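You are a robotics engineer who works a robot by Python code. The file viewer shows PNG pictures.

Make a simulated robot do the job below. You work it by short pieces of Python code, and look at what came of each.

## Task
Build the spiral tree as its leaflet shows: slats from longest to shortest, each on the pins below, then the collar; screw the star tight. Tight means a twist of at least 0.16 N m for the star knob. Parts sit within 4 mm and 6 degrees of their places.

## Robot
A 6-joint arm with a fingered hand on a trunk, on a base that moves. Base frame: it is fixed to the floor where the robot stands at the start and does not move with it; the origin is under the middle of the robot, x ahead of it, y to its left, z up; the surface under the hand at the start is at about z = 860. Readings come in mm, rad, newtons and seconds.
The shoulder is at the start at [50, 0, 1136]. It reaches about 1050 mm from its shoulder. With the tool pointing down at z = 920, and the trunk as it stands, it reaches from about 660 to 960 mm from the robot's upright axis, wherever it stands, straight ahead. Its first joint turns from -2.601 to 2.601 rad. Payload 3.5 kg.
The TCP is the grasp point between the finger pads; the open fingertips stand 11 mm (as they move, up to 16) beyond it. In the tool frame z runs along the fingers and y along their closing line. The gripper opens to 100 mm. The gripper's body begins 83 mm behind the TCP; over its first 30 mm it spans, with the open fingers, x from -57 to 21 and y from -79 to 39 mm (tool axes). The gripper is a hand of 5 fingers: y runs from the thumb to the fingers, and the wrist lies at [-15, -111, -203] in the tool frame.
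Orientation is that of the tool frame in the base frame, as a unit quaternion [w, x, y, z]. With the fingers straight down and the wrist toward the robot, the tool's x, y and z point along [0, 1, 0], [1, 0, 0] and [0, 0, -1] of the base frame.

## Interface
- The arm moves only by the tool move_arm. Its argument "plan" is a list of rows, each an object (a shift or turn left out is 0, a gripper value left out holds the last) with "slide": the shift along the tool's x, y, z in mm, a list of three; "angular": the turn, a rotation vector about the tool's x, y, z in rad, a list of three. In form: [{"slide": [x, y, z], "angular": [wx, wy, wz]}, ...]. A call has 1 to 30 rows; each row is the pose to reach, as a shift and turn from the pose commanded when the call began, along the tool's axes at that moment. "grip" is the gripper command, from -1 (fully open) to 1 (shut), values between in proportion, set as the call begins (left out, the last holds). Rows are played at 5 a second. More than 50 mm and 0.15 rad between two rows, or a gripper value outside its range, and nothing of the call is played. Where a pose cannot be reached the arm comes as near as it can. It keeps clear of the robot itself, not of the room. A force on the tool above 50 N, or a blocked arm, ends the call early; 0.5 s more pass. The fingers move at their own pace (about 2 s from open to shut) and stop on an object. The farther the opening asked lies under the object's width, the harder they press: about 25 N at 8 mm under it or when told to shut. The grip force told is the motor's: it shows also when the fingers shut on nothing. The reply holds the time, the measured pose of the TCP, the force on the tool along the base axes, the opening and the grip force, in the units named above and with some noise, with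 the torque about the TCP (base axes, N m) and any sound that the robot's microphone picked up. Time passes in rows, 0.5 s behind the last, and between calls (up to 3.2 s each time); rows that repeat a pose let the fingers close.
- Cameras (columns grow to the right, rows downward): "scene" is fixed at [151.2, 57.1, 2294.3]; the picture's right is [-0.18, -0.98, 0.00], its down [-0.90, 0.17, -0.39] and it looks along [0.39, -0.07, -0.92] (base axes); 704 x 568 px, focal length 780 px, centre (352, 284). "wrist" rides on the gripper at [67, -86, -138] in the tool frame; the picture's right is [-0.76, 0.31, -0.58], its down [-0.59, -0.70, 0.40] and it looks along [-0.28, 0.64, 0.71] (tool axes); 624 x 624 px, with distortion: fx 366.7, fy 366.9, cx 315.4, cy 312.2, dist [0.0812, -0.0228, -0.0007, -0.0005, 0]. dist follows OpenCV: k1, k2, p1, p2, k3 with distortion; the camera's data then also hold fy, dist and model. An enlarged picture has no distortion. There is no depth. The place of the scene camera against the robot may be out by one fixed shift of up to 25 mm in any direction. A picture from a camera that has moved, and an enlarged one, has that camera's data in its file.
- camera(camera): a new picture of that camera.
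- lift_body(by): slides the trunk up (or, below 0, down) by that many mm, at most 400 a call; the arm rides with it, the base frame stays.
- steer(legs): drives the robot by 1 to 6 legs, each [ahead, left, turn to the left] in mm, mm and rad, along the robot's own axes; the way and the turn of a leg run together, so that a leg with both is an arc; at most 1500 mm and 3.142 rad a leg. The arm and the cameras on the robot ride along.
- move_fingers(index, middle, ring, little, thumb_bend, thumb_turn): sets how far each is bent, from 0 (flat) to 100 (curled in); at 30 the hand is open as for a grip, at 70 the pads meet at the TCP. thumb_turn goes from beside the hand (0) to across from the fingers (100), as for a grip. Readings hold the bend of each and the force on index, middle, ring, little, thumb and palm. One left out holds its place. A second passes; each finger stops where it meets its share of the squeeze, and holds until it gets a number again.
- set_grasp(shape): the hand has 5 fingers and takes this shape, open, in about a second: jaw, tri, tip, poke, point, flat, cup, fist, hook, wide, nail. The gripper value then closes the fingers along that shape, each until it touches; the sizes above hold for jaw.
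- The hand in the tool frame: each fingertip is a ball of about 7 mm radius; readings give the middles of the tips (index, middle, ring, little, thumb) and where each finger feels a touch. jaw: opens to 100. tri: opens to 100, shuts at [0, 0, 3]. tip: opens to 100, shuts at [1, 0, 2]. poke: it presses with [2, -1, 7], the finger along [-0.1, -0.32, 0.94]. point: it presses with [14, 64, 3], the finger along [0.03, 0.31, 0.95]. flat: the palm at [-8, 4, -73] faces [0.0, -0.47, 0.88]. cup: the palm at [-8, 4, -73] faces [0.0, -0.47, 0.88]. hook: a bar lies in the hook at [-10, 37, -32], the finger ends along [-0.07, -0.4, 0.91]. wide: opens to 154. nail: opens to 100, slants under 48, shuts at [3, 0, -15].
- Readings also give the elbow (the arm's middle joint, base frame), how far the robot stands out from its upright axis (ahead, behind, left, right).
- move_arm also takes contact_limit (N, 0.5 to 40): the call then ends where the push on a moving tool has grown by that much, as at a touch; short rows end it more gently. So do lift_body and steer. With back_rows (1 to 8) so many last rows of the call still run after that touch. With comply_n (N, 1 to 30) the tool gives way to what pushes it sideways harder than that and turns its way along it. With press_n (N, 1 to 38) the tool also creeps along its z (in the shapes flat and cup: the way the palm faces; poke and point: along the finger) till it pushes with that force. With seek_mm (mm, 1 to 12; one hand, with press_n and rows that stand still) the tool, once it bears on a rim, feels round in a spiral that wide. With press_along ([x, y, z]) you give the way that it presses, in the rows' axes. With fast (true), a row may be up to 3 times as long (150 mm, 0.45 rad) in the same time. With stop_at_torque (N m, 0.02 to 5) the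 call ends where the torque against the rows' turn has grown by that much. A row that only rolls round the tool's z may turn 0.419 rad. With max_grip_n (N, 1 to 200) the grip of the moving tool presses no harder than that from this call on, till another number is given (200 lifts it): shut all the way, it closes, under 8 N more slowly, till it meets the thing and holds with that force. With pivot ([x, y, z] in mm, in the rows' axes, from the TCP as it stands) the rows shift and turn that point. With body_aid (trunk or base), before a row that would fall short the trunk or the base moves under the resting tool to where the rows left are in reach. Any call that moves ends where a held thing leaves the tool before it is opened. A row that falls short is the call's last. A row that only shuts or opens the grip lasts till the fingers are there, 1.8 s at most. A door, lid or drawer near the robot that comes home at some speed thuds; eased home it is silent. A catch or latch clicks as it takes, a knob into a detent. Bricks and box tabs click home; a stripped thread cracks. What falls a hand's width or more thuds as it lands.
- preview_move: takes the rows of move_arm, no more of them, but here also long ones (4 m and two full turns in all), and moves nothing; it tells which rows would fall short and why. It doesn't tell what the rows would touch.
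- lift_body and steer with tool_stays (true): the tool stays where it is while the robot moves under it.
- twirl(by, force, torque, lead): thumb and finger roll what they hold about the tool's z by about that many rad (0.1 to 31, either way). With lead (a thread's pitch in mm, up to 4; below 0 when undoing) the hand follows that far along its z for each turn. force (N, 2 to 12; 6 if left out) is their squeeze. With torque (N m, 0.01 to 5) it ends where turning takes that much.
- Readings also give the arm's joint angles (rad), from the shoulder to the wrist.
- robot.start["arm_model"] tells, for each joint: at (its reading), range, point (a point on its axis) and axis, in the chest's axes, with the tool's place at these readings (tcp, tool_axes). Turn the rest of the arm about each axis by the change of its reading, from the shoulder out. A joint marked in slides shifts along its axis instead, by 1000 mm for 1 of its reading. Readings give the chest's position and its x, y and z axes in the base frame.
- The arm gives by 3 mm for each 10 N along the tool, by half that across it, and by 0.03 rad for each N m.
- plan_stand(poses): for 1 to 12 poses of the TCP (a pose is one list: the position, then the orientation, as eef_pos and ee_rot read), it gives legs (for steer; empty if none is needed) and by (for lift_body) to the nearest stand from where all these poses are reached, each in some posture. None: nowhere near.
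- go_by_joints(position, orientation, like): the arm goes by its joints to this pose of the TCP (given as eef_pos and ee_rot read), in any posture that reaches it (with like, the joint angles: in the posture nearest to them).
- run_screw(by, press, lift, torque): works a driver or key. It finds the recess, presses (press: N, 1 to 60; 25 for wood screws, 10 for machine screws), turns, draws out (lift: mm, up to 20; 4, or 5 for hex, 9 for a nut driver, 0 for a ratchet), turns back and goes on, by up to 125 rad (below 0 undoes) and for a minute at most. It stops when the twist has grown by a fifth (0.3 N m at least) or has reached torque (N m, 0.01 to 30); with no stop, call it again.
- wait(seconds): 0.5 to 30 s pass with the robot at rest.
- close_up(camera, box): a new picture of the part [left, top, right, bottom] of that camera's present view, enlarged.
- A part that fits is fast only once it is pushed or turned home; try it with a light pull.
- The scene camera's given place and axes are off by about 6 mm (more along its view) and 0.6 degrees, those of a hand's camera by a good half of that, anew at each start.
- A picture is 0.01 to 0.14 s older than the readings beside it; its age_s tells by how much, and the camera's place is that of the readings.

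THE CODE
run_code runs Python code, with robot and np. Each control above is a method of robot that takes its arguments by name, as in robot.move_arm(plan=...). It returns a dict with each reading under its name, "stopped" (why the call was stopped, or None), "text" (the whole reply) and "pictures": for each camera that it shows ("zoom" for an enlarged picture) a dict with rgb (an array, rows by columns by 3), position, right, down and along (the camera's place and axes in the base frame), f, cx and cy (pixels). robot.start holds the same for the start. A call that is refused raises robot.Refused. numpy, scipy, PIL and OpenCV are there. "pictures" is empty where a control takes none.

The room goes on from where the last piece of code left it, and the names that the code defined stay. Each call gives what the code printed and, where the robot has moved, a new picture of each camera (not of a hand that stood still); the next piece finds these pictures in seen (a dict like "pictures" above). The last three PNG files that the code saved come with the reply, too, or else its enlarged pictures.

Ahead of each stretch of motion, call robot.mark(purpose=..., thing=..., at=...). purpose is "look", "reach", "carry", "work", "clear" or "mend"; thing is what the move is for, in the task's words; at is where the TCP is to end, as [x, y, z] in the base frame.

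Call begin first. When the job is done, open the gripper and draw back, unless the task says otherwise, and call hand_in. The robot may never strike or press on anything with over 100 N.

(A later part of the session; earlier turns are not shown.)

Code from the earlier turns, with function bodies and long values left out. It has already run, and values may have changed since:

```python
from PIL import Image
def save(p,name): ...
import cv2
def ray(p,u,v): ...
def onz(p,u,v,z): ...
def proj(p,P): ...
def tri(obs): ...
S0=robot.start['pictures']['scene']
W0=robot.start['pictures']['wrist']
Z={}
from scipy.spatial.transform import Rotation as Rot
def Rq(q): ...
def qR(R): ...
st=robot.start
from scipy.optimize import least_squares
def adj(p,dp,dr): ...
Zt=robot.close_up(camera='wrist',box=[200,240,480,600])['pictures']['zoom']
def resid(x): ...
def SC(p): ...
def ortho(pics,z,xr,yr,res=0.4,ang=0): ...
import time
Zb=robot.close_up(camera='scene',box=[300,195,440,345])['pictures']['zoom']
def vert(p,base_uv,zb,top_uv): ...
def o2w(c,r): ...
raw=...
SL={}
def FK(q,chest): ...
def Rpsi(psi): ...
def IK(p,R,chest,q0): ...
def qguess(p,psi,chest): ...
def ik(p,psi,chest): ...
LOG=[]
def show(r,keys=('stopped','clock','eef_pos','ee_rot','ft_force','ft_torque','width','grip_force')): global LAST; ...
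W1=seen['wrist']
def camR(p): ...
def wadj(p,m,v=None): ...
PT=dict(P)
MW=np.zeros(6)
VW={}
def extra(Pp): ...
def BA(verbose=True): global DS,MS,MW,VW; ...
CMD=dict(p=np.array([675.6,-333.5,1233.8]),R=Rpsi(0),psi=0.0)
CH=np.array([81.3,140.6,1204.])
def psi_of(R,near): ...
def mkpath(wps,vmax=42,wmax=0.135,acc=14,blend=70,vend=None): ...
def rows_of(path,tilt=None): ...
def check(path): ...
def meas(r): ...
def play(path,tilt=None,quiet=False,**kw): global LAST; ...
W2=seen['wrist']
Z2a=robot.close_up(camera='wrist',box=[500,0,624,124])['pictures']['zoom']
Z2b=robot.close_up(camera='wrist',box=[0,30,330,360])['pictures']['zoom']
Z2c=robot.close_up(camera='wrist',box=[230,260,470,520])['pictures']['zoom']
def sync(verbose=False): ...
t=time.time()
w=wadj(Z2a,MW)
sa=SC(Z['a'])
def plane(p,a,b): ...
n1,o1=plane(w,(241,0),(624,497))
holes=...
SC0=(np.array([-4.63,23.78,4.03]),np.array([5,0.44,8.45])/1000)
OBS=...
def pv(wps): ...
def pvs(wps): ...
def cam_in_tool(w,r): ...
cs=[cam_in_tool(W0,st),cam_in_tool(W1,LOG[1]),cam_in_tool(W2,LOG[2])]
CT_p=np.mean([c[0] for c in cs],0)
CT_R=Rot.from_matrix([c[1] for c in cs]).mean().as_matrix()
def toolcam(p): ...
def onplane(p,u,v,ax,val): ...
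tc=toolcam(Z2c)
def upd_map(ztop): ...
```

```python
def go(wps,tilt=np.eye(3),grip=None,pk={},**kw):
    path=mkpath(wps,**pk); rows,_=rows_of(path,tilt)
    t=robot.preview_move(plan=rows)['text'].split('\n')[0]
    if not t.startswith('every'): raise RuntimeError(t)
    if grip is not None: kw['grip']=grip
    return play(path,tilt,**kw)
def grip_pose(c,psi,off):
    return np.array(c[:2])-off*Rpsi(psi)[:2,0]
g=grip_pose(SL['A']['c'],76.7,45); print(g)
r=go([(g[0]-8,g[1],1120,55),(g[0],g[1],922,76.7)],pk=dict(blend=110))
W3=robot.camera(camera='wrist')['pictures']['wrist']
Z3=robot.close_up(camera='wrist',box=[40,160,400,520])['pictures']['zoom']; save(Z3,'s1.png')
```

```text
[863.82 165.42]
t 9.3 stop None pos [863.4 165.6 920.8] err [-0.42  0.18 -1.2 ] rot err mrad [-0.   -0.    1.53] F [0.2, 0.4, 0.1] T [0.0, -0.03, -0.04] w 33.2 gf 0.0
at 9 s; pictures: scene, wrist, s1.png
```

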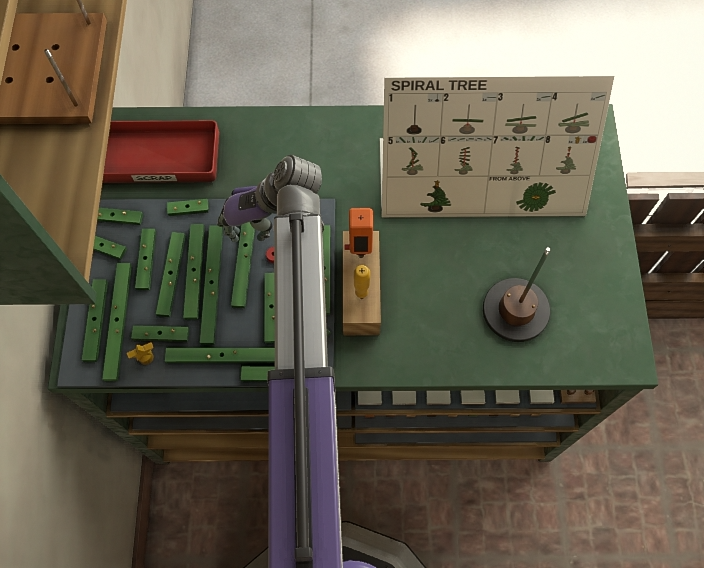

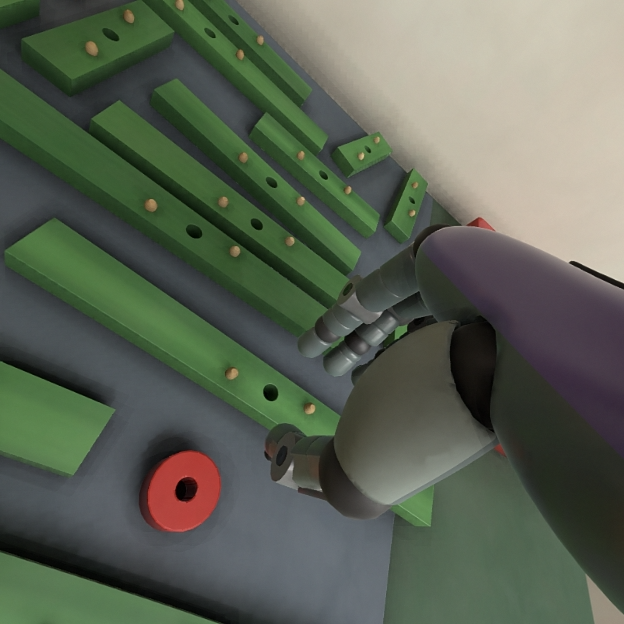

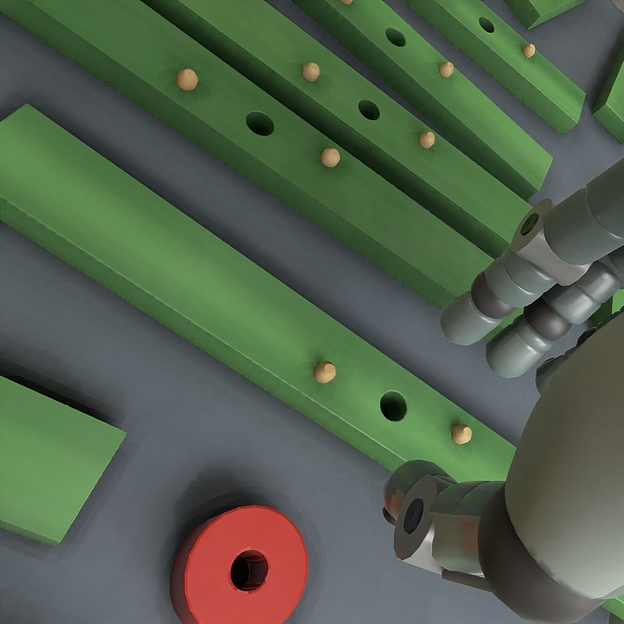

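```python
from scipy.ndimage import map_coordinates, gaussian_filter, gaussian_filter1d
def wcam(p,pose=None):
    """wrist picture with calibrated mount; pose=(p,R) of the tool, None: as given"""
    if pose is None: return wadj(p,MW)
    q=dict(p); q['position']=pose[0]+pose[1]@CT_p; q['right'],q['down'],q['along']=(pose[1]@CT_R).T; return wadj(q,MW)
def zoom_at(camname,base,X,half):
    u,v=proj(base,X); h,w=base['rgb'].shape[:2]
    u=min(max(u,half),w-half); v=min(max(v,half),h-half)
    return robot.close_up(camera=camname,box=[int(round(u-half)),int(round(v-half)),int(round(u-half))+2*half,int(round(v-half))+2*half])['pictures']['zoom']
def samp(img,pts):
    return np.stack([map_coordinates(img[...,c],[pts[...,1],pts[...,0]],order=1,mode='nearest') for c in range(3)],-1)
def prep(p):
    if '_f' not in p: p['_f']=np.stack([gaussian_filter(np.sqrt(p['rgb'][...,c].astype(float)),0.8) for c in range(3)],-1)
    return p['_f']
def isgreen(c):
    c=c**2; return (c[...,1]>1.18*c[...,0])&(c[...,1]>1.55*c[...,2])&(c[...,1]>25)
def find_hole(cam,X,R=np.eye(3),rad=4.5,span=7):
    """dark hole near X in the plane through X; returns pixel of its centre, radius, 3D point"""
    res=0.05; g=np.arange(-rad-span,rad+span,res); a,b=np.meshgrid(g,g)
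    Pw=X+a[...,None]*R[:,0]+b[...,None]*R[:,1]
    uv=proj(cam,Pw.reshape(-1,3)).reshape(a.shape+(2,)); im=samp(prep(cam),uv)[...,1]
    sm=cv2.GaussianBlur(im,(0,0),rad/res*0.5); n=len(g); m=int(rad/res)
    i,j=np.unravel_index(np.argmin(sm[m:-m,m:-m]),(n-2*m,n-2*m)); c=np.array([g[j+m],g[i+m]]); rr=rad
    for it,sp in enumerate((2.0,1.2,0.6)):
        an=np.linspace(0,2*np.pi,90,endpoint=False); t=np.arange(-sp,sp,0.025)+rr
        q=c+t[None,:,None]*np.stack([np.cos(an),np.sin(an)],1)[:,None,:]
        pr=map_coordinates(im,[(q[...,1]-g[0])/res,(q[...,0]-g[0])/res],order=1,mode='nearest')
        gr=gaussian_filter1d(pr,3,axis=1,order=1); k=np.argmax(gr,1); pts=q[np.arange(90),k]
        s=least_squares(lambda x:np.linalg.norm(pts-x[:2],axis=1)-x[2],np.r_[c,rr],loss='cauchy',f_scale=0.08); c,rr=s.x[:2],s.x[2]
    Xh=X+c[0]*R[:,0]+c[1]*R[:,1]
    return proj(cam,Xh),rr,Xh,np.median(np.abs(s.fun))
base=wadj(W3,MW)
for n in 'ABFHLNC':
    X=np.r_[SL[n]['c'],882.5]; z=zoom_at('wrist',base,X,52)
    uv,rr,Xh,e=find_hole(wadj(z,MW),X); print(n,uv,rr,Xh,e)
    if 'h'+n not in PT: PT['h'+n]=X
    OBS.append(('W3',z,'h'+n,*uv,1.0))
# better scene and W2 measurements of the holes
OBS=[o for o in OBS if not(o[2][0]=='h' and o[0] in('S','W2'))]
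for n in SL:
    X=np.r_[SL[n]['c'],882.5]
    best=max(Z.values(),key=lambda p:min(*proj(SC(p),X),*(np.array([704,568])-proj(SC(p),X))))
    uv,rr,Xh,e=find_hole(SC(best),X,span=3); SL[n]['sobs']=(best,uv); PT.setdefault('h'+n,X)
    OBS.append(('S',best,'h'+n,*uv,0.7)); s_='%s %.2f %.2f'%(n,rr,e)
    if n in holes:
        uv2,rr,Xh,e=find_hole(wadj(Z2b,MW,VW['W2']),PT['h'+n],span=3); OBS.append(('W2',Z2b,'h'+n,*uv2,0.5)); s_+=' | %s %.2f'%(uv2-holes[n],rr)
    print(s_)
PT['zt']=np.array([0,0,882.5])
def extra(Pp):
    r=list((Pp['tip'][:2]-Pp['foot'][:2])/0.3)+[(Pp['p1'][2]-Pp['p2'][2])/0.2,(Pp['LBL'][2]-Pp['LBR'][2])/0.5,(Pp['LTL'][2]-Pp['LTR'][2])/0.5]
    r+=list(((Pp['p1']+Pp['p2'])[:2]/2-Pp['tip'][:2])/0.3)
    r+=[(Pp['h'+n][2]-Pp['hA'][2])/0.1 for n in SL if n!='A']
    return r
BA()
```

```text
A [206.39 356.34] 2.7332162648981946 [813.43 168.71 882.5 ] 0.2199419267635936
B [297.37 325.58] 4.637938380222706 [795.49 248.63 882.5 ] 0.025948392710209323
F [303.12 321.88] 4.588923097717885 [829.06 280.67 882.5 ] 0.023207296833765323
H [308.13 321.61] 4.546972829589071 [830.35 326.52 882.5 ] 0.07672092026385258
L [307.51 314.69] 4.589394862273308 [871.76 373.96 882.5 ] 0.07277143312952905
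N [300.35 209.97] 4.60113978896025 [707.44 358.1  882.5 ] 0.02487571045982584
C [308.56 201.47] 4.59744651378116 [749.3  438.56 882.5 ] 0.04741312016981514
A 4.61 0.05 | [ 0.06 -0.88] 4.58
B 4.58 0.03 | [-0.72 -1.12] 4.54
C 4.55 0.05 | [-0.36 -0.7 ] 4.53
D 4.49 0.05 | [-0.42 -0.92] 4.41
E 4.45 0.03
F 4.45 0.03 | [-0.52 -0.31] 4.39
G 4.73 0.07
H 4.73 0.05 | [-0.53 -0.5 ] 4.66
I 4.58 0.04 | [ 0.03 -1.42] 4.53
J 4.72 0.05
K 4.48 0.03 | [-0.13 -0.74] 4.49
L 4.59 0.03 | [-0.23 -0.85] 4.46
M 4.75 0.05 | [ 0.16 -0.19] 4.47
N 4.47 0.03
O 4.51 0.05 | [ 0.14 -0.4 ] 4.43
P 4.57 0.03 | [-0.73 -1.08] 4.37
Q 4.71 0.07
cost 129.1258747892028 MS [  8.14  17.67 -11.01] [5.21 3.96 5.91] MW [-0.82  0.13  3.58] [ 0.77  0.91 -3.13] +- [0.7  0.63 1.74] [1.69 1.55 1.72]
[('W0', 'LM', array([-2.05,  0.64])), ('W3', 'hA', array([ 2.  , -0.41])), ('S', 'hA', array([15.79, 16.83])), ('S', 'hB', array([-1.52, -2.41])), ('W2', 'hA', array([-13.36,   8.86])), ('W2', 'hB', array([ 2.06, -0.69]))]
LBL [ 884.44 -109.78  869.38] [2.2  0.97 3.29]
LBR [ 814.43 -520.09  869.41] [2.27 1.81 3.32]
LM [ 852.48 -316.    877.6 ] [2.46 1.12 3.75]
LTL [1031.07 -134.68 1126.45] [2.72 1.06 2.26]
LTR [ 960.86 -545.86 1126.38] [2.8  1.75 2.26]
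foot [ 639.87 -328.04  912.71] [1.31 0.86 3.15]
hA [813.97 168.53 885.6 ] [1.26 1.19 2.09]
hB [795.86 246.59 885.6 ] [1.24 1.43 2.1 ]
hC [750.07 432.85 885.61] [1.35 1.95 2.1 ]
hD [830.73  70.46 885.6 ] [1.36 1.07 2.1 ]
hE [644.57 242.51 885.6 ] [1.03 1.37 2.1 ]
hF [828.63 277.98 885.64] [1.36 1.55 2.1 ]
hG [786.34  26.76 885.6 ] [1.28 0.95 2.1 ]
hH [829.84 323.22 885.58] [1.4  1.69 2.1 ]
hI [759.09 475.07 885.61] [1.4  2.08 2.1 ]
hJ [588.97 136.3  885.6 ] [0.89 1.09 2.1 ]
hK [724.61 138.18 885.6 ] [1.14 1.13 2.1 ]
hL [870.36 369.68 885.62] [1.55 1.85 2.1 ]
hM [979.57 427.92 885.59] [1.8  2.13 2.1 ]
hN [709.25 353.81 885.57] [1.19 1.7  2.09]
hO [915.17 452.89 885.6 ] [1.67 2.13 2.1 ]
hP [971.55 276.48 885.6 ] [1.72 1.7  2.1 ]
hQ [645.71  71.45 885.6 ] [0.97 0.96 2.1 ]
p1 [ 654.52 -308.07  918.73] [1.34 0.81 2.68]
p2 [ 624.87 -347.99  918.74] [1.3  0.9  2.68]
tip [ 639.92 -327.99 1141.69] [1.27 0.82 1.8 ]
W0 [0.23 0.18 0.03] [1.47 0.59 0.24]
W1 [-0.25 -0.4  -0.02] [-3.   -0.88 -2.18]
W2 [-0.13 -0.34 -0.08] [-1.52 -0.57 -1.05]
W3 [0.22 0.42 0.17] [1.02 0.37 2.73]
at 9 s; pictures: 107_zoom.png, 108_zoom.png, 109_zoom.png
```

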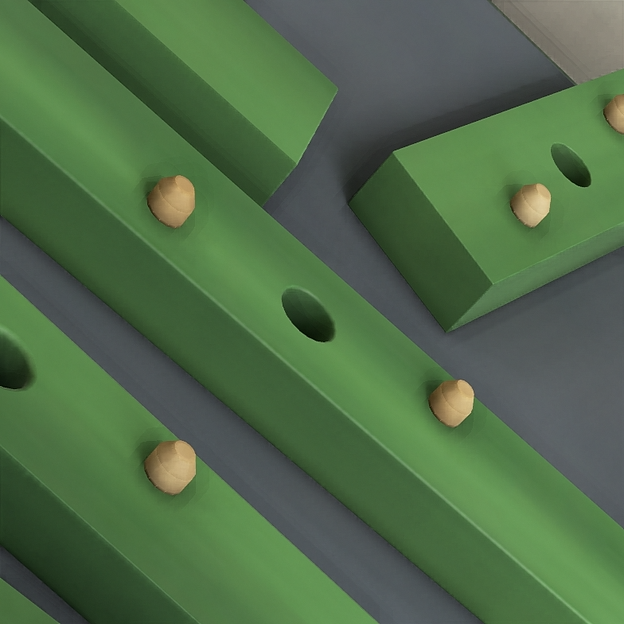

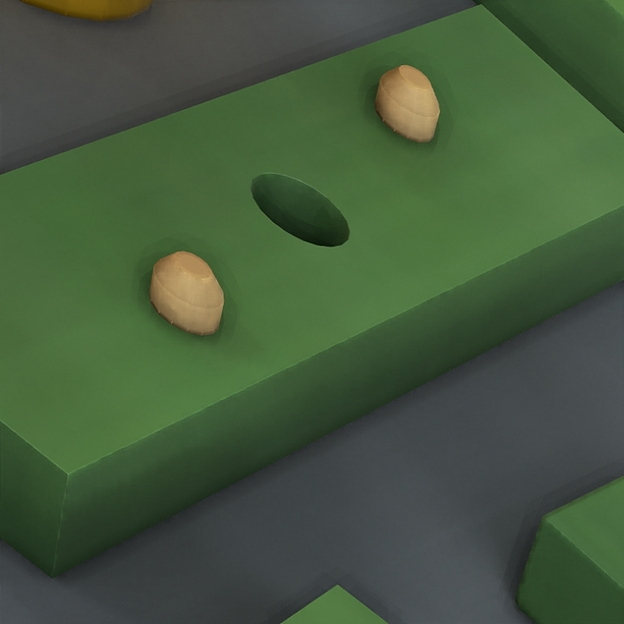

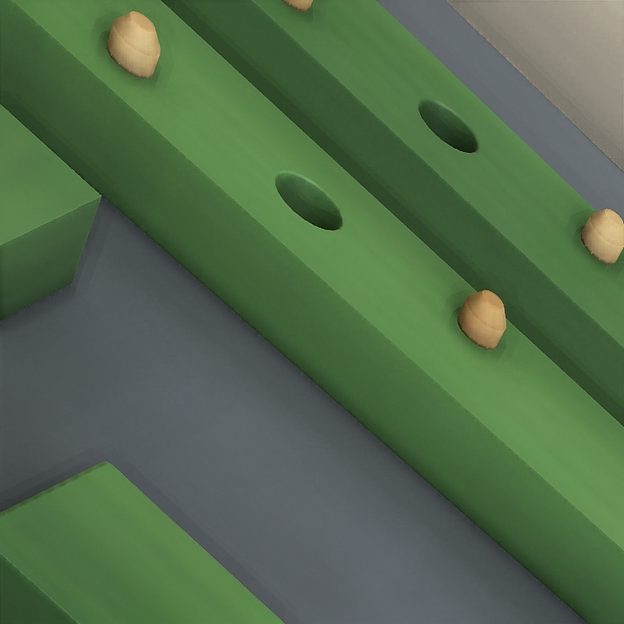

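```python
def find_hole(cam,X,R=np.eye(3),rad=4.55,span=7):
    res=0.05; g=np.arange(-rad-span-2.5,rad+span+2.5,res); a,b=np.meshgrid(g,g)
    Pw=X+a[...,None]*R[:,0]+b[...,None]*R[:,1]
    uv=proj(cam,Pw.reshape(-1,3)).reshape(a.shape+(2,)); im=samp(prep(cam),uv)[...,1]
    cs=np.arange(-span,span+.01,0.25); ca,cb=np.meshgrid(cs,cs); an=np.linspace(0,2*np.pi,24,endpoint=False)
    def ring(r): return map_coordinates(im,[(cb[...,None]+r*np.sin(an)-g[0])/res,(ca[...,None]+r*np.cos(an)-g[0])/res],order=1)
    sc=np.sort(ring(rad+0.8)-ring(rad-0.8),-1)[...,2:16].mean(-1); i,j=np.unravel_index(np.argmax(sc),sc.shape)
    c=np.array([cs[j],cs[i]]); rr=rad
    for it,sp in enumerate((1.2,0.7,0.5)):
        an=np.linspace(0,2*np.pi,90,endpoint=False); t=np.arange(-sp,sp,0.025)+rr
        q=c+t[None,:,None]*np.stack([np.cos(an),np.sin(an)],1)[:,None,:]
        pr=map_coordinates(im,[(q[...,1]-g[0])/res,(q[...,0]-g[0])/res],order=1,mode='nearest')
        gr=gaussian_filter1d(pr,3,axis=1,order=1,mode='nearest'); k=np.argmax(gr,1); pts=q[np.arange(90),k]
        s=least_squares(lambda x:np.linalg.norm(pts-x[:2],axis=1)-x[2],np.r_[c,rr],loss='cauchy',f_scale=0.08); c,rr=s.x[:2],s.x[2]
    Xh=X+c[0]*R[:,0]+c[1]*R[:,1]
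    return proj(cam,Xh),rr,Xh,np.median(np.abs(s.fun))
CT_p=np.array([66.7,-85.7,-138.3])
def fused(w,r,usecmd=True):
    Rc=camR(w)@CT_R.T; pc=w['position']-Rc@CT_p; pe,Re=meas(r)
    ps=[pc,pe];Rs=[Rc,Re]
    if usecmd and 'cmd' in r: ps.append(r['cmd'][0]);Rs.append(r['cmd'][1])
    return np.mean(ps,0),Rot.from_matrix(Rs).mean().as_matrix()
def setpose(p,pose):
    if 'raw' not in p: p['raw']={k:p[k] for k in('position','right','down','along')}
    p['position']=pose[0]+pose[1]@CT_p; p['right'],p['down'],p['along']=(pose[1]@CT_R).T; return p
st['cmd']=(np.array([595,-474.3,1163.9]),Rpsi(0)); LOG[1]['cmd']=(np.array([675.8,-333.6,1233.8]),Rpsi(0)); LOG[2]['cmd']=(np.array([764.4,-67.3,1199.5]),Rpsi(40.58))
print(cam_in_tool(W3,LOG[3])[0])
POSE=dict(W0=fused(W0,st),W1=fused(W1,LOG[1]),W2=fused(W2,LOG[2]),W3=fused(W3,LOG[3]))
for o in OBS:
    if o[0]!='S': setpose(o[1],POSE[o[0]])
setpose(Zt,POSE['W0']); setpose(Z3,POSE['W3'])
i=[k for k,o in enumerate(OBS) if o[0]=='W3' and o[2]=='hA'][0]; z=OBS[i][1]
uv,rr,Xh,e=find_hole(wadj(z,MW),np.array([819,172,885.])); print(uv,rr,Xh,e); OBS[i]=('W3',z,'hA',*uv,1.0); PT['hA']=Xh
VW={}
BA()
```

```text
[  64.13  -86.04 -140.2 ]
[235.3  304.68] 4.377396540770384 [813.18 172.74 885.  ] 0.19863985832293984
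cost 83.79000341765703 MS [ 3.15 17.77 -8.35] [5.09 2.39 7.78] MW [-0.31  0.27  2.91] [ 0.18  1.5  -4.94] +- [0.68 0.62 1.65] [1.66 1.52 1.71]
[('S', 'hA', array([ 0.11, 18.5 ])), ('W2', 'hA', array([-15.51,  -0.74]))]
LBL [ 884.39 -109.04  868.41] [2.14 0.93 3.18]
LBR [ 814.72 -520.78  868.45] [2.2  1.77 3.22]
LM [ 852.4  -315.93  876.96] [2.4  1.1  3.67]
LTL [1031.37 -133.81 1126.45] [2.64 1.04 2.18]
LTR [ 961.64 -546.39 1126.4 ] [2.73 1.71 2.17]
foot [ 638.69 -328.04  913.6 ] [1.27 0.84 3.06]
hA [814.27 173.86 882.82] [1.21 1.16 1.95]
hB [795.37 248.21 882.78] [1.2  1.35 1.95]
hC [749.29 435.57 882.84] [1.31 1.81 1.95]
hD [831.08  71.66 882.82] [1.29 1.01 1.95]
hE [643.64 244.13 882.82] [0.99 1.28 1.95]
hF [828.6  279.96 882.82] [1.3  1.45 1.95]
hG [786.54  27.68 882.82] [1.22 0.89 1.95]
hH [829.81 325.57 882.78] [1.34 1.57 1.95]
hI [758.34 477.97 882.82] [1.36 1.94 1.95]
hJ [587.97 137.34 882.82] [0.86 1.02 1.95]
hK [724.21 139.53 882.82] [1.09 1.06 1.95]
hL [870.75 372.39 882.84] [1.47 1.72 1.95]
hM [980.1  431.11 882.81] [1.72 1.98 1.95]
hN [707.96 356.   882.83] [1.16 1.58 1.94]
hO [915.3  456.05 882.82] [1.6  1.99 1.95]
hP [972.34 278.95 882.82] [1.63 1.59 1.95]
hQ [645.11  72.31 882.82] [0.93 0.9  1.95]
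p1 [ 653.42 -308.06  919.38] [1.3  0.79 2.58]
p2 [ 623.79 -348.03  919.39] [1.26 0.88 2.58]
tip [ 638.7  -327.99 1142.58] [1.24 0.8  1.72]
W0 [ 0.26 -0.09  0.04] [ 1.2   0.91 -0.65]
W1 [-0.39 -0.05 -0.05] [-0.77 -0.79 -2.11]
W2 [ 0.08 -0.12 -0.16] [-1.86 -1.82  0.34]
W3 [0.16 0.21 0.26] [ 0.42 -0.08  2.42]
at 9 s; pictures: none, as the robot has not moved
```

```python
Zn=robot.close_up(camera='scene',box=[160,190,340,390])['pictures']['zoom']; save(Zn,'s1.png')
setpose(W3,POSE['W3']); c3=wadj(W3,MW,VW['W3'])
for uv in [(271,393),(5,258),(55,218),(432,524),(186,489)]: print(uv,onz(c3,*uv,882.8))
Sn=robot.camera(camera='scene')['pictures']['scene']
a=np.concatenate([S0['rgb'][180:400,40:350],Sn['rgb'][180:400,40:350]],1)
Image.fromarray(cv2.resize(a,None,fx=2.2,fy=2.2,interpolation=cv2.INTER_CUBIC)).save('s2.png')
print(LOG[3]['text'])
```

```text
(271, 393) [864.81 172.46 882.8 ]
(5, 258) [735.96 187.46 882.8 ]
(55, 218) [740.63 215.42 882.8 ]
(432, 524) [990.64 131.69 882.8 ]
(186, 489) [835.36 119.62 882.8 ]
clock: 9.3
eef_pos: [863.4, 165.6, 920.8]
ee_rot: [0.0, 0.115, 0.993, 0.0]
ft_force: [0.2, 0.4, 0.1]
ft_torque: [0.0, -0.03, -0.04]
width: 33.2
grip_force: 0.0
shape: jaw
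bend: [56.0, 56.0, 56.0, 56.0, 57.0, 100.0]
finger forces: [0.1, 0.0, 0.1, 0.0, 0.1, 0.0]
fingertips: [[5.8, 23.6, 4.2], [-11.3, 25.3, 4.2], [-26.8, 25.4, 1.0], [-42.7, 27.8, -10.2], [0.5, -24.8, 3.1]]
joint angles: [0.119, 1.464, 0.0, 0.253, 0.651, -1.421, -1.545]
elbow: [754.2, 64.4, 1134.7]
joints allow a turn about the tool's z of: [3.665, -0.873]
trunk travel left (down, up): [-699.0, 11.0]
robot x, y, heading: [81.7, 141.0, 0.0]
stands out: [851.0, 346.0, 313.0, 317.0]
chest position: [80.9, 141.1, 1202.5]
chest axes: [[1.0, -0.0002, -0.0011], [0.0002, 1.0, -0.0005], [0.0011, 0.0005, 1.0]]
at 9 s; pictures: s1.png, s2.png
```

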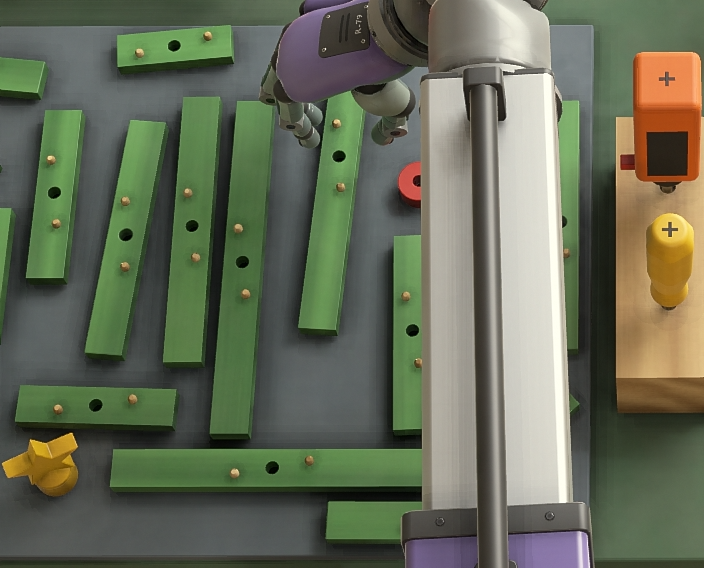

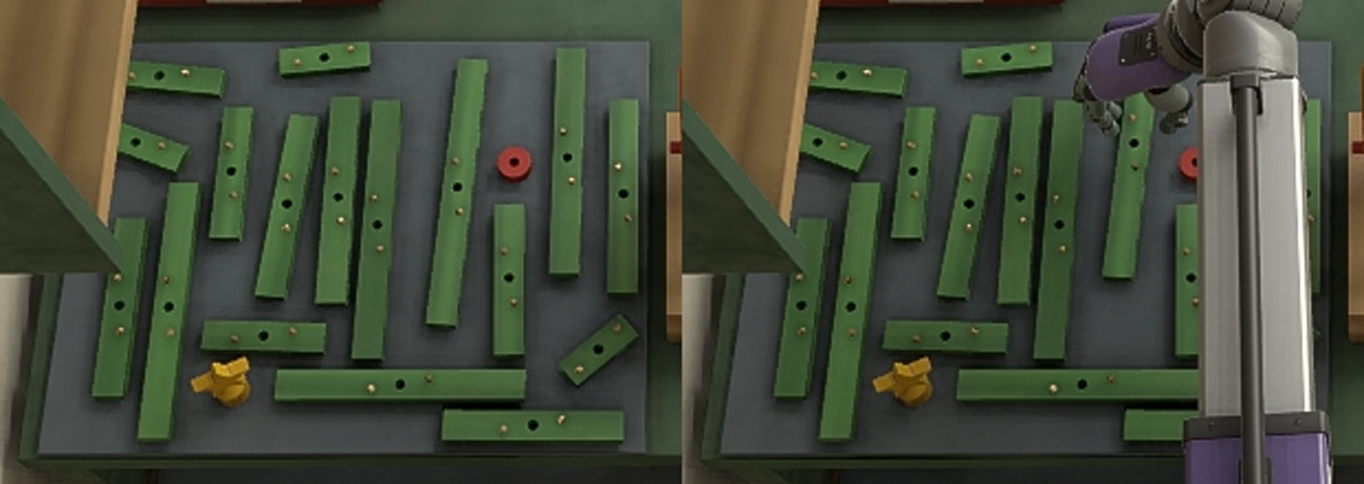

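```python
OBS=[o for o in OBS if not(o[0]=='W3' and o[2]=='hA')]; PT['hA']=np.array([820,174,882.8])
XA=np.array([864.8,172.5,882.8]); z=setpose(zoom_at('wrist',c3,XA,52),POSE['W3']); ZA=z
uv,rr,Xh,e=find_hole(wadj(z,MW,VW['W3']),XA,span=4); print(uv,rr,Xh,e); OBS.append(('W3',z,'hA2',*uv,1.0)); PT['hA2']=Xh
zs=zoom_at('scene',SC(Sn),XA,58); uv,rr,Xh,e=find_hole(SC(zs),XA,span=4); print(uv,rr,Xh,e); OBS.append(('S',zs,'hA2',*uv,0.7))
_ex=extra
def extra(Pp,_ex=_ex): return _ex(Pp)+[(Pp['hA2'][2]-Pp['hA'][2])/0.1]
BA()
def slat_edges(L,Wd,T,step=4):
    E=[]  # point, tangent, inward direction on a green face
    xs=np.arange(-L/2+3,L/2-2,step); ys=np.arange(-Wd/2+3,Wd/2-2,2.5)
    for s in(1,-1):
        for x_ in xs: E.append((x_/L,s*.5,0,0,1,s)); E.append((x_/L,s*.5,-1,0,2,s))
        for y_ in ys: E.append((s*.5,y_/Wd,0,1,3,s)); E.append((s*.5,y_/Wd,-1,1,4,s))
    return np.array(E)
def fit_slat(cams,c,R,L,Wd=25.6,T=12.,free='xyh',hole=None,spans=(3,1.5,0.7,0.5),occl=None,draw=None):
    """c: hole centre on the top face; R: columns axis, side, up. free: x y z h(eading) p(itch) r(oll) W T L"""
    keys='xyzrphWTL'; idx=[keys.index(k) for k in free]; E=slat_edges(L,Wd,T); c=np.array(c,float)
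    def model(v):
        f=np.zeros(9); f[idx]=v; Rr=R@Rot.from_rotvec(f[3:6]/100).as_matrix()
        return c+f[:3],Rr,np.array([L+f[8],Wd+f[6],T+f[7]])
    v=np.zeros(len(idx))
    for sp in spans:
        cc,Rr,dm=model(v); Pw=cc+(E[:,:3]*dm)@Rr.T; M=[]
        for cam in cams:
            o=Rr.T@(cam['position']-cc); ax=np.where(E[:,3]==0,1,0)
            facing=(o[ax]*E[:,5]-dm[ax]/2)>0.12*np.linalg.norm(o)
            vis=(E[:,2]==0)|facing
            uv=proj(cam,Pw); tg=proj(cam,Pw+Rr[:,E[:,3].astype(int)].T)-uv; sc=cam['f']/((Pw-cam['position'])@cam['along'])
            n=np.stack([-tg[:,1],tg[:,0]],1); n/=np.linalg.norm(n,axis=1)[:,None]
            inn=proj(cam,np.where((E[:,2]==0)[:,None],cc+(E[:,:3]*dm*np.where(E[:,3:4]==0,[1,.8,1],[.98,1,1]))@Rr.T,Pw+Rr[:,2]*2))-uv
            n*=-np.sign((n*inn).sum(1))[:,None]
            h,w=cam['rgb'].shape[:2]; vis&=(uv[:,0]>8)&(uv[:,0]<w-8)&(uv[:,1]>8)&(uv[:,1]<h-8)
            if occl is not None: vis&=~occl(cam,uv)
            t=np.linspace(-1,1,61)[None,:]*(sp*sc+2.5)[:,None]; img=prep(cam)
            tn=tg/np.linalg.norm(tg,axis=1)[:,None]
            pr=np.mean([samp(img,uv[:,None,:]+k*tn[:,None,:]+t[...,None]*n[:,None,:]) for k in(-3,-1.5,0,1.5,3)],0)
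            gr=np.linalg.norm(np.gradient(pr,axis=1),axis=2)/(t[:,1]-t[:,0])[:,None]; k=np.argmax(gr[:,2:-2],1)+2; ii=np.arange(len(k))
            off=t[ii,k]; ok=vis&(gr[ii,k]>0.12)&(k>2)&(k<58)
            ok&=isgreen(samp(img,uv+(off-4)[:,None]*n))
            M.append((cam,ok,uv+off[:,None]*n,n,sc))
        def res(v):
            cc,Rr,dm=model(v); Pw=cc+(E[:,:3]*dm)@Rr.T; r=[]
            for cam,ok,q,n,sc in M:
                if ok.any(): r+=list(((np.atleast_2d(proj(cam,Pw[ok]))-q[ok])*n[ok]).sum(1)/np.maximum(1,0.12*sc[ok]))
            for cam,uv in (hole or []): r+=list((proj(cam,cc)-uv)/0.5)
            return np.r_[r,v*0.05]
        s=least_squares(res,v,loss='cauchy',f_scale=max(0.6,sp*0.7)); v=s.x
    cc,Rr,dm=model(v); sd=np.sqrt(np.diag(np.linalg.pinv(s.jac.T@s.jac)))
    if draw:
        cam,ok,q,n,sc=M[0]; im=cam['rgb'].copy(); uv=proj(cam,cc+(E[:,:3]*dm)@Rr.T)
        for a,b in zip(uv[ok],q[ok]): cv2.circle(im,tuple(np.round(a).astype(int)),2,(255,0,0),-1); cv2.circle(im,tuple(np.round(b).astype(int)),1,(255,255,0),-1)
        Image.fromarray(im).save(draw)
    return dict(c=cc,R=Rr,dim=dm,n=[int(m[1].sum()) for m in M],rms=float(np.median(np.abs(s.fun))),sd=dict(zip(free,sd.round(2))),th=np.degrees(np.arctan2(Rr[1,0],Rr[0,0])))
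def Rz(d): return Rot.from_euler('z',d,degrees=True).as_matrix()
Z3f=setpose(robot.close_up(camera='wrist',box=[0,130,440,570])['pictures']['zoom'],POSE['W3'])
cw=wadj(Z3f,MW,VW['W3'])
f=fit_slat([cw,wadj(ZA,MW,VW['W3'])],PT['hA2'],Rz(-12.9),261,free='xyhWTL',draw='s1.png'); print(f)
f2=fit_slat([cw,wadj(ZA,MW,VW['W3'])],PT['hA2'],Rz(-12.9),261,free='xyhprWTL'); print(f2)
save(ZA,'s2.png')
```

```text
[308.87 309.88] 4.653420149571078 [864.47 172.73 882.8 ] 0.037733157730780675
[353.57 288.6 ] 4.572518877792904 [863.83 172.86 882.8 ] 0.04419209012809677
cost 17.006949970192068 MS [ 3.84 19.17 -8.17] [4.66 2.44 6.64] MW [-0.57 -0.01  3.17] [-0.73  2.78 -3.86] +- [0.67 0.61 1.67] [1.64 1.49 1.66]
[]
LBL [ 885.21 -109.2   867.89] [2.14 0.93 3.2 ]
LBR [ 815.04 -521.12  867.93] [2.2  1.78 3.24]
LM [ 852.95 -316.16  876.52] [2.4  1.1  3.69]
LTL [1032.23 -134.06 1126.09] [2.65 1.03 2.19]
LTR [ 962.07 -546.85 1126.03] [2.74 1.72 2.19]
foot [ 639.06 -327.93  913.38] [1.27 0.84 3.07]
hA [819.73 173.33 882.93] [1.26 1.2  1.93]
hA2 [864.46 172.78 882.93] [1.36 1.2  1.93]
hB [795.82 248.3  882.93] [1.19 1.35 1.93]
hC [750.42 435.67 882.93] [1.27 1.81 1.94]
hD [831.69  71.68 882.93] [1.28 1.01 1.93]
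hE [644.42 244.36 882.93] [0.97 1.28 1.93]
hF [829.13 279.96 882.95] [1.29 1.45 1.93]
hG [787.12  27.75 882.93] [1.21 0.89 1.93]
hH [830.51 325.55 882.9 ] [1.32 1.57 1.93]
hI [759.36 478.   882.93] [1.32 1.94 1.93]
hJ [588.65 137.64 882.93] [0.84 1.02 1.93]
hK [724.89 139.66 882.94] [1.08 1.06 1.93]
hL [871.59 372.32 882.95] [1.45 1.72 1.93]
hM [981.04 430.93 882.92] [1.69 1.98 1.93]
hN [708.93 356.2  882.95] [1.13 1.58 1.93]
hO [916.27 455.94 882.93] [1.57 1.99 1.93]
hP [973.14 278.81 882.93] [1.61 1.59 1.93]
hQ [645.73  72.54 882.93] [0.92 0.9  1.93]
p1 [ 653.82 -308.    919.09] [1.3  0.79 2.59]
p2 [ 624.14 -347.93  919.1 ] [1.26 0.88 2.59]
tip [ 639.07 -327.86 1142.3 ] [1.24 0.8  1.73]
W0 [ 0.21 -0.04  0.01] [ 1.48  1.23 -0.34]
W1 [-0.3  -0.05 -0.03] [-0.58 -0.6  -1.66]
W2 [ 0.17 -0.24 -0.05] [-1.82 -2.04  1.13]
W3 [0.02 0.26 0.15] [ 0.77 -0.62  0.4 ]
{'c': array([864.55, 172.88, 882.93]), 'R': array([[ 0.97,  0.23,  0.  ],
       [-0.23,  0.97,  0.  ],
       [ 0.  ,  0.  ,  1.  ]]), 'dim': array([261.47,  26.  ,  11.59]), 'n': [145, 25], 'rms': 0.10469236101064702, 'sd': {'x': np.float64(0.12), 'y': np.float64(0.04), 'h': np.float64(0.05), 'W': np.float64(0.07), 'T': np.float64(0.16), 'L': np.float64(0.24)}, 'th': np.float64(-13.556204984441665)}
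{'c': array([864.37, 172.91, 882.93]), 'R': array([[ 0.97,  0.24, -0.  ],
       [-0.24,  0.97, -0.  ],
       [ 0.  ,  0.  ,  1.  ]]), 'dim': array([261.29,  25.95,  11.69]), 'n': [143, 24], 'rms': 0.10656470818649612, 'sd': {'x': np.float64(0.61), 'y': np.float64(0.15), 'h': np.float64(0.31), 'p': np.float64(0.63), 'r': np.float64(2.3), 'W': np.float64(0.32), 'T': np.float64(0.69), 'L': np.float64(0.64)}, 'th': np.float64(-13.608883017255755)}
at 9 s; pictures: s1.png, s2.png
```

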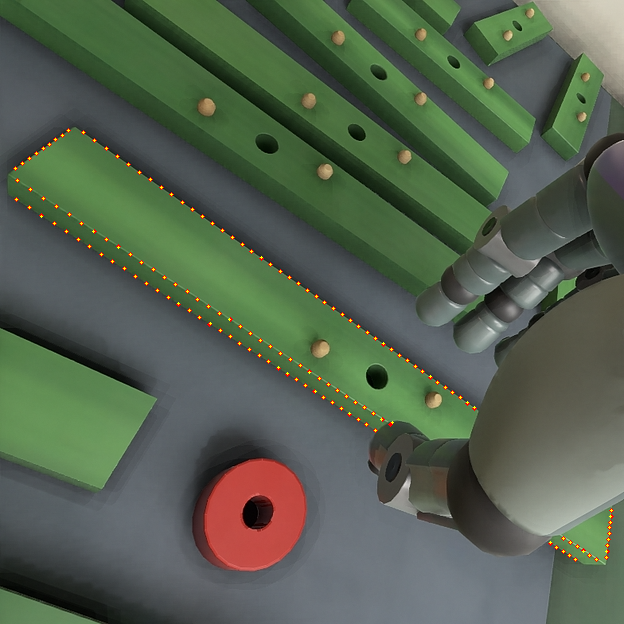

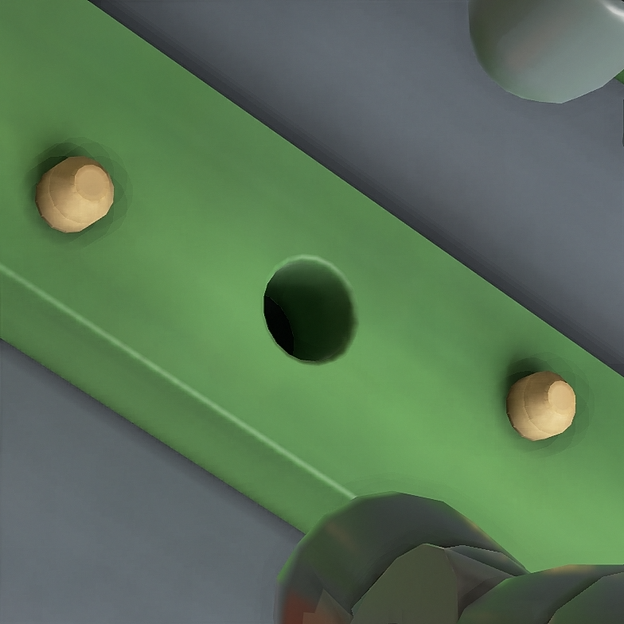

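```python
def line(p1,n,psi=None):
    a=np.r_[CMD['p'],CMD['psi']]; b=np.r_[p1,CMD['psi'] if psi is None else psi]
    return np.array([a+(b-a)*(i+1)/n for i in range(n)])
psi=90-13.56; g=grip_pose(f['c'],psi,36); print(g)
robot.mark(purpose='reach',thing='longest slat',at=[float(g[0]),float(g[1]),883])
r=go([(g[0],g[1],912,psi),(g[0],g[1],888,psi)],pk=dict(blend=14,vmax=20,acc=10))
r=play(line((g[0],g[1],879),12),contact_limit=2); print(r['text'])
```

```text
[899.54 164.44]
t 10.8 stop None pos [899.6 165.3 888.6] err [0.06 0.86 0.6 ] rot err mrad [0.24 1.99 0.11] F [0.2, 0.1, -0.6] T [0.01, 0.0, 0.04] w 33.2 gf 0.0 
t 13.7 stop stopped in row 12: the force on the tool changed by as much as was asked; the commanded pose now lies on the row's line, as far along as the tool got pos [898.8 164.2 881.1] err [-0.74 -0.24  2.1 ] rot err mrad [ 0.47  3.97 -1.87] F [-0.3, -0.9, 0.9] T [-0.04, -0.01, 0.02] w 33.2 gf 0.1 
clock: 13.7
eef_pos: [898.8, 164.2, 881.1]
ee_rot: [-0.002, 0.119, 0.993, 0.0]
ft_force: [-0.3, -0.9, 0.9]
ft_torque: [-0.04, -0.01, 0.02]
width: 33.2
grip_force: 0.1
shape: jaw
bend: [56.0, 56.0, 56.0, 56.0, 57.0, 100.0]
finger forces: [0.0, 0.1, 0.0, 0.0, 1.0, 0.1]
fingertips: [[5.8, 23.6, 4.2], [-11.3, 25.3, 4.2], [-26.8, 25.4, 1.0], [-42.7, 27.8, -10.2], [0.5, -24.8, 3.1]]
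touch: [-, -, -, -, [3.6, -27.4, 11.8]]
joint angles: [0.115, 1.417, 0.0, 0.291, 0.653, -1.377, -1.562]
elbow: [788.2, 62.3, 1100.9]
joints allow a turn about the tool's z of: [3.142, -0.349]
trunk travel left (down, up): [-699.0, 11.0]
robot x, y, heading: [81.7, 141.0, 0.0]
stands out: [886.0, 346.0, 313.0, 317.0]
chest position: [80.9, 141.1, 1202.5]
chest axes: [[1.0, -0.0002, -0.0011], [0.0002, 1.0, -0.0005], [0.0011, 0.0005, 1.0]]
stopped in row 12: the force on the tool changed by as much as was asked; the commanded pose now lies on the row's line, as far along as the tool got
at 14 s; pictures: scene, wrist
```

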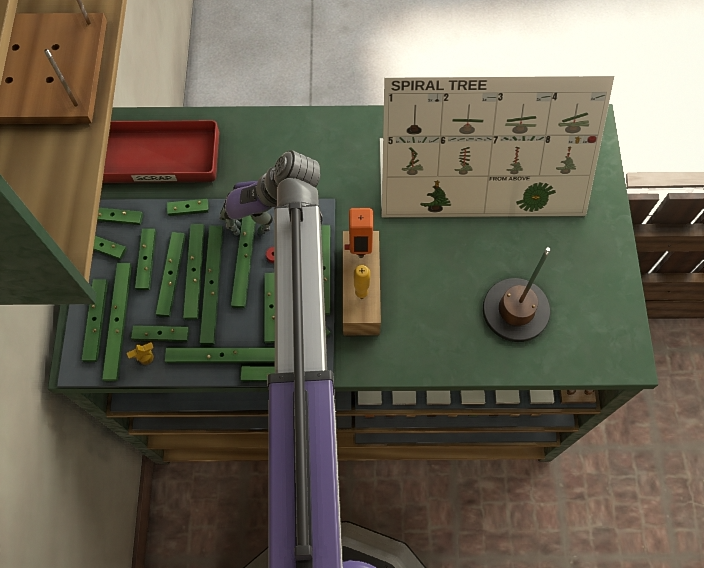

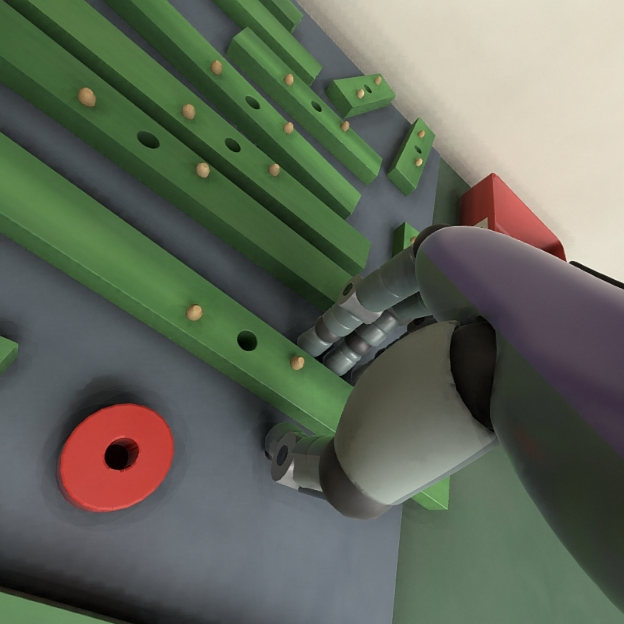

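```python
W4=seen['wrist']; sync(True); LAST['cmd']=(CMD['p'].copy(),CMD['R'].copy()); POSE['W4']=fused(W4,LAST); print(POSE['W4'][0],cam_in_tool(W4,LAST)[0]); setpose(W4,POSE['W4']); c4=wadj(W4,MW)
for n in ['A2','B','F','H','L']:
    z=setpose(zoom_at('wrist',c4,PT['h'+n],52),POSE['W4']); uv,rr,Xh,e=find_hole(wadj(z,MW),PT['h'+n],span=4); print(n,rr,Xh-PT['h'+n],e); OBS.append(('W4',z,'h'+n,*uv,1.0))
_ex=extra
def extra(Pp,_ex=_ex): return _ex(Pp)+[(Pp['hA2'][2]-881.3)/0.7]
BA()
g=grip_pose(PT['hA2'],psi,36)
r=play(line((g[0],g[1],881.8),2),tilt=np.eye(3),grip=1,max_grip_n=20); print(r['text'])
```

```text
sync [899.7  164.28 881.49] [0.9  0.08 0.39] [-0.84 -3.97  1.87] 1.0594090939470675
[899.89 164.06 881.48] [  64.29  -85.85 -138.9 ]
A2 4.624954459586639 [ 0.24 -0.44  0.  ] 0.02737287114233622
B 4.55689079731962 [ 0.3  -0.69  0.  ] 0.0263458061232984
F 4.547752640841899 [ 0.15 -0.56  0.  ] 0.022971253793655055
H 4.415669314263902 [ 0.17 -0.99  0.  ] 0.11592374506645964
L 4.466040663351665 [-0.06 -0.76  0.  ] 0.07769246097018234
cost 18.2895578168783 MS [ 3.55 19.27 -7.31] [4.67 2.45 7.07] MW [-0.55  0.1   4.29] [-0.81  2.6  -3.9 ] +- [0.64 0.56 0.93] [1.55 1.4  1.55]
[]
LBL [ 886.34 -109.12  866.15] [1.65 0.89 2.3 ]
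LBR [ 816.16 -521.8   866.19] [1.7  1.58 2.35]
LM [ 854.05 -316.45  874.83] [1.99 1.05 3.  ]
LTL [1033.69 -134.   1124.76] [1.99 0.99 1.46]
LTR [ 963.57 -547.56 1124.71] [2.05 1.51 1.46]
foot [ 639.74 -328.29  911.97] [0.97 0.71 2.43]
hA [820.49 173.89 881.47] [0.84 0.85 0.66]
hA2 [865.34 173.3  881.46] [0.85 0.85 0.66]
hB [796.5  248.97 881.46] [0.84 0.91 0.67]
hC [750.96 436.62 881.47] [1.   1.19 0.67]
hD [832.51  72.09 881.47] [0.82 0.77 0.67]
hE [644.87 244.95 881.47] [0.76 0.91 0.67]
hF [829.85 280.74 881.51] [0.89 0.97 0.67]
hG [787.89  28.05 881.47] [0.79 0.72 0.67]
hH [831.26 326.34 881.41] [0.93 1.04 0.67]
hI [759.9  479.04 881.47] [1.06 1.26 0.67]
hJ [589.05 138.03 881.47] [0.66 0.79 0.67]
hK [725.52 140.12 881.47] [0.75 0.78 0.67]
hL [872.34 373.23 881.49] [1.03 1.13 0.67]
hM [981.96 431.98 881.46] [1.21 1.3  0.67]
hN [709.4  357.01 881.49] [0.9  1.06 0.67]
hO [917.07 457.   881.47] [1.17 1.29 0.67]
hP [974.1  279.6  881.47] [1.07 1.09 0.67]
hQ [646.25  72.85 881.47] [0.67 0.71 0.67]
p1 [ 654.52 -308.32  917.7 ] [0.99 0.68 1.79]
p2 [ 624.81 -348.31  917.71] [0.97 0.73 1.79]
tip [ 639.75 -328.22 1141.28] [0.93 0.66 1.09]
W0 [ 0.19 -0.06 -0.  ] [ 1.29  1.34 -0.36]
W1 [-0.3  -0.01 -0.02] [-0.49 -0.7  -1.49]
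W2 [ 0.13 -0.27 -0.02] [-1.66 -2.07  1.52]
W3 [0.13 0.13 0.04] [ 0.36 -0.87  0.57]
W4 [-0.07  0.13  0.  ] [ 0.02  0.45 -0.67]
t 15.0 stop None pos [899.9 163.9 881.6] err [-0.44 -0.96 -0.2 ] rot err mrad [ 0.47  3.97 -1.87] F [-0.4, -0.1, -0.5] T [-0.01, 0.01, -0.01] w 19.1 gf 19.9 
clock: 15.0
eef_pos: [899.9, 163.9, 881.6]
ee_rot: [-0.002, 0.119, 0.993, 0.0]
ft_force: [-0.4, -0.1, -0.5]
ft_torque: [-0.01, 0.01, -0.01]
width: 19.1
grip_force: 19.9
shape: jaw
bend: [62.0, 63.0, 65.0, 68.0, 61.0, 100.0]
finger forces: [11.5, 4.7, 3.1, 0.0, 19.3, 0.0]
fingertips: [[6.0, 16.7, 4.3], [-11.1, 16.5, 4.2], [-28.5, 14.6, 0.1], [-43.4, 11.7, -11.0], [0.8, -19.3, 3.1]]
touch: [[5.8, 13.2, 3.8], [-10.3, 10.5, 4.0], [-27.3, 9.1, 1.2], -, [1.2, -13.8, 3.6]]
joint angles: [0.113, 1.417, 0.0, 0.293, 0.654, -1.377, -1.562]
elbow: [789.4, 63.4, 1099.6]
joints allow a turn about the tool's z of: [3.142, -0.349]
trunk travel left (down, up): [-699.0, 11.0]
robot x, y, heading: [81.7, 141.0, 0.0]
stands out: [887.0, 346.0, 313.0, 317.0]
chest position: [81.0, 141.1, 1202.5]
chest axes: [[1.0, -0.0002, -0.0012], [0.0002, 1.0, -0.0005], [0.0012, 0.0005, 1.0]]
at 15 s; pictures: scene, wrist, 129_zoom.png, 130_zoom.png, 131_zoom.png
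```

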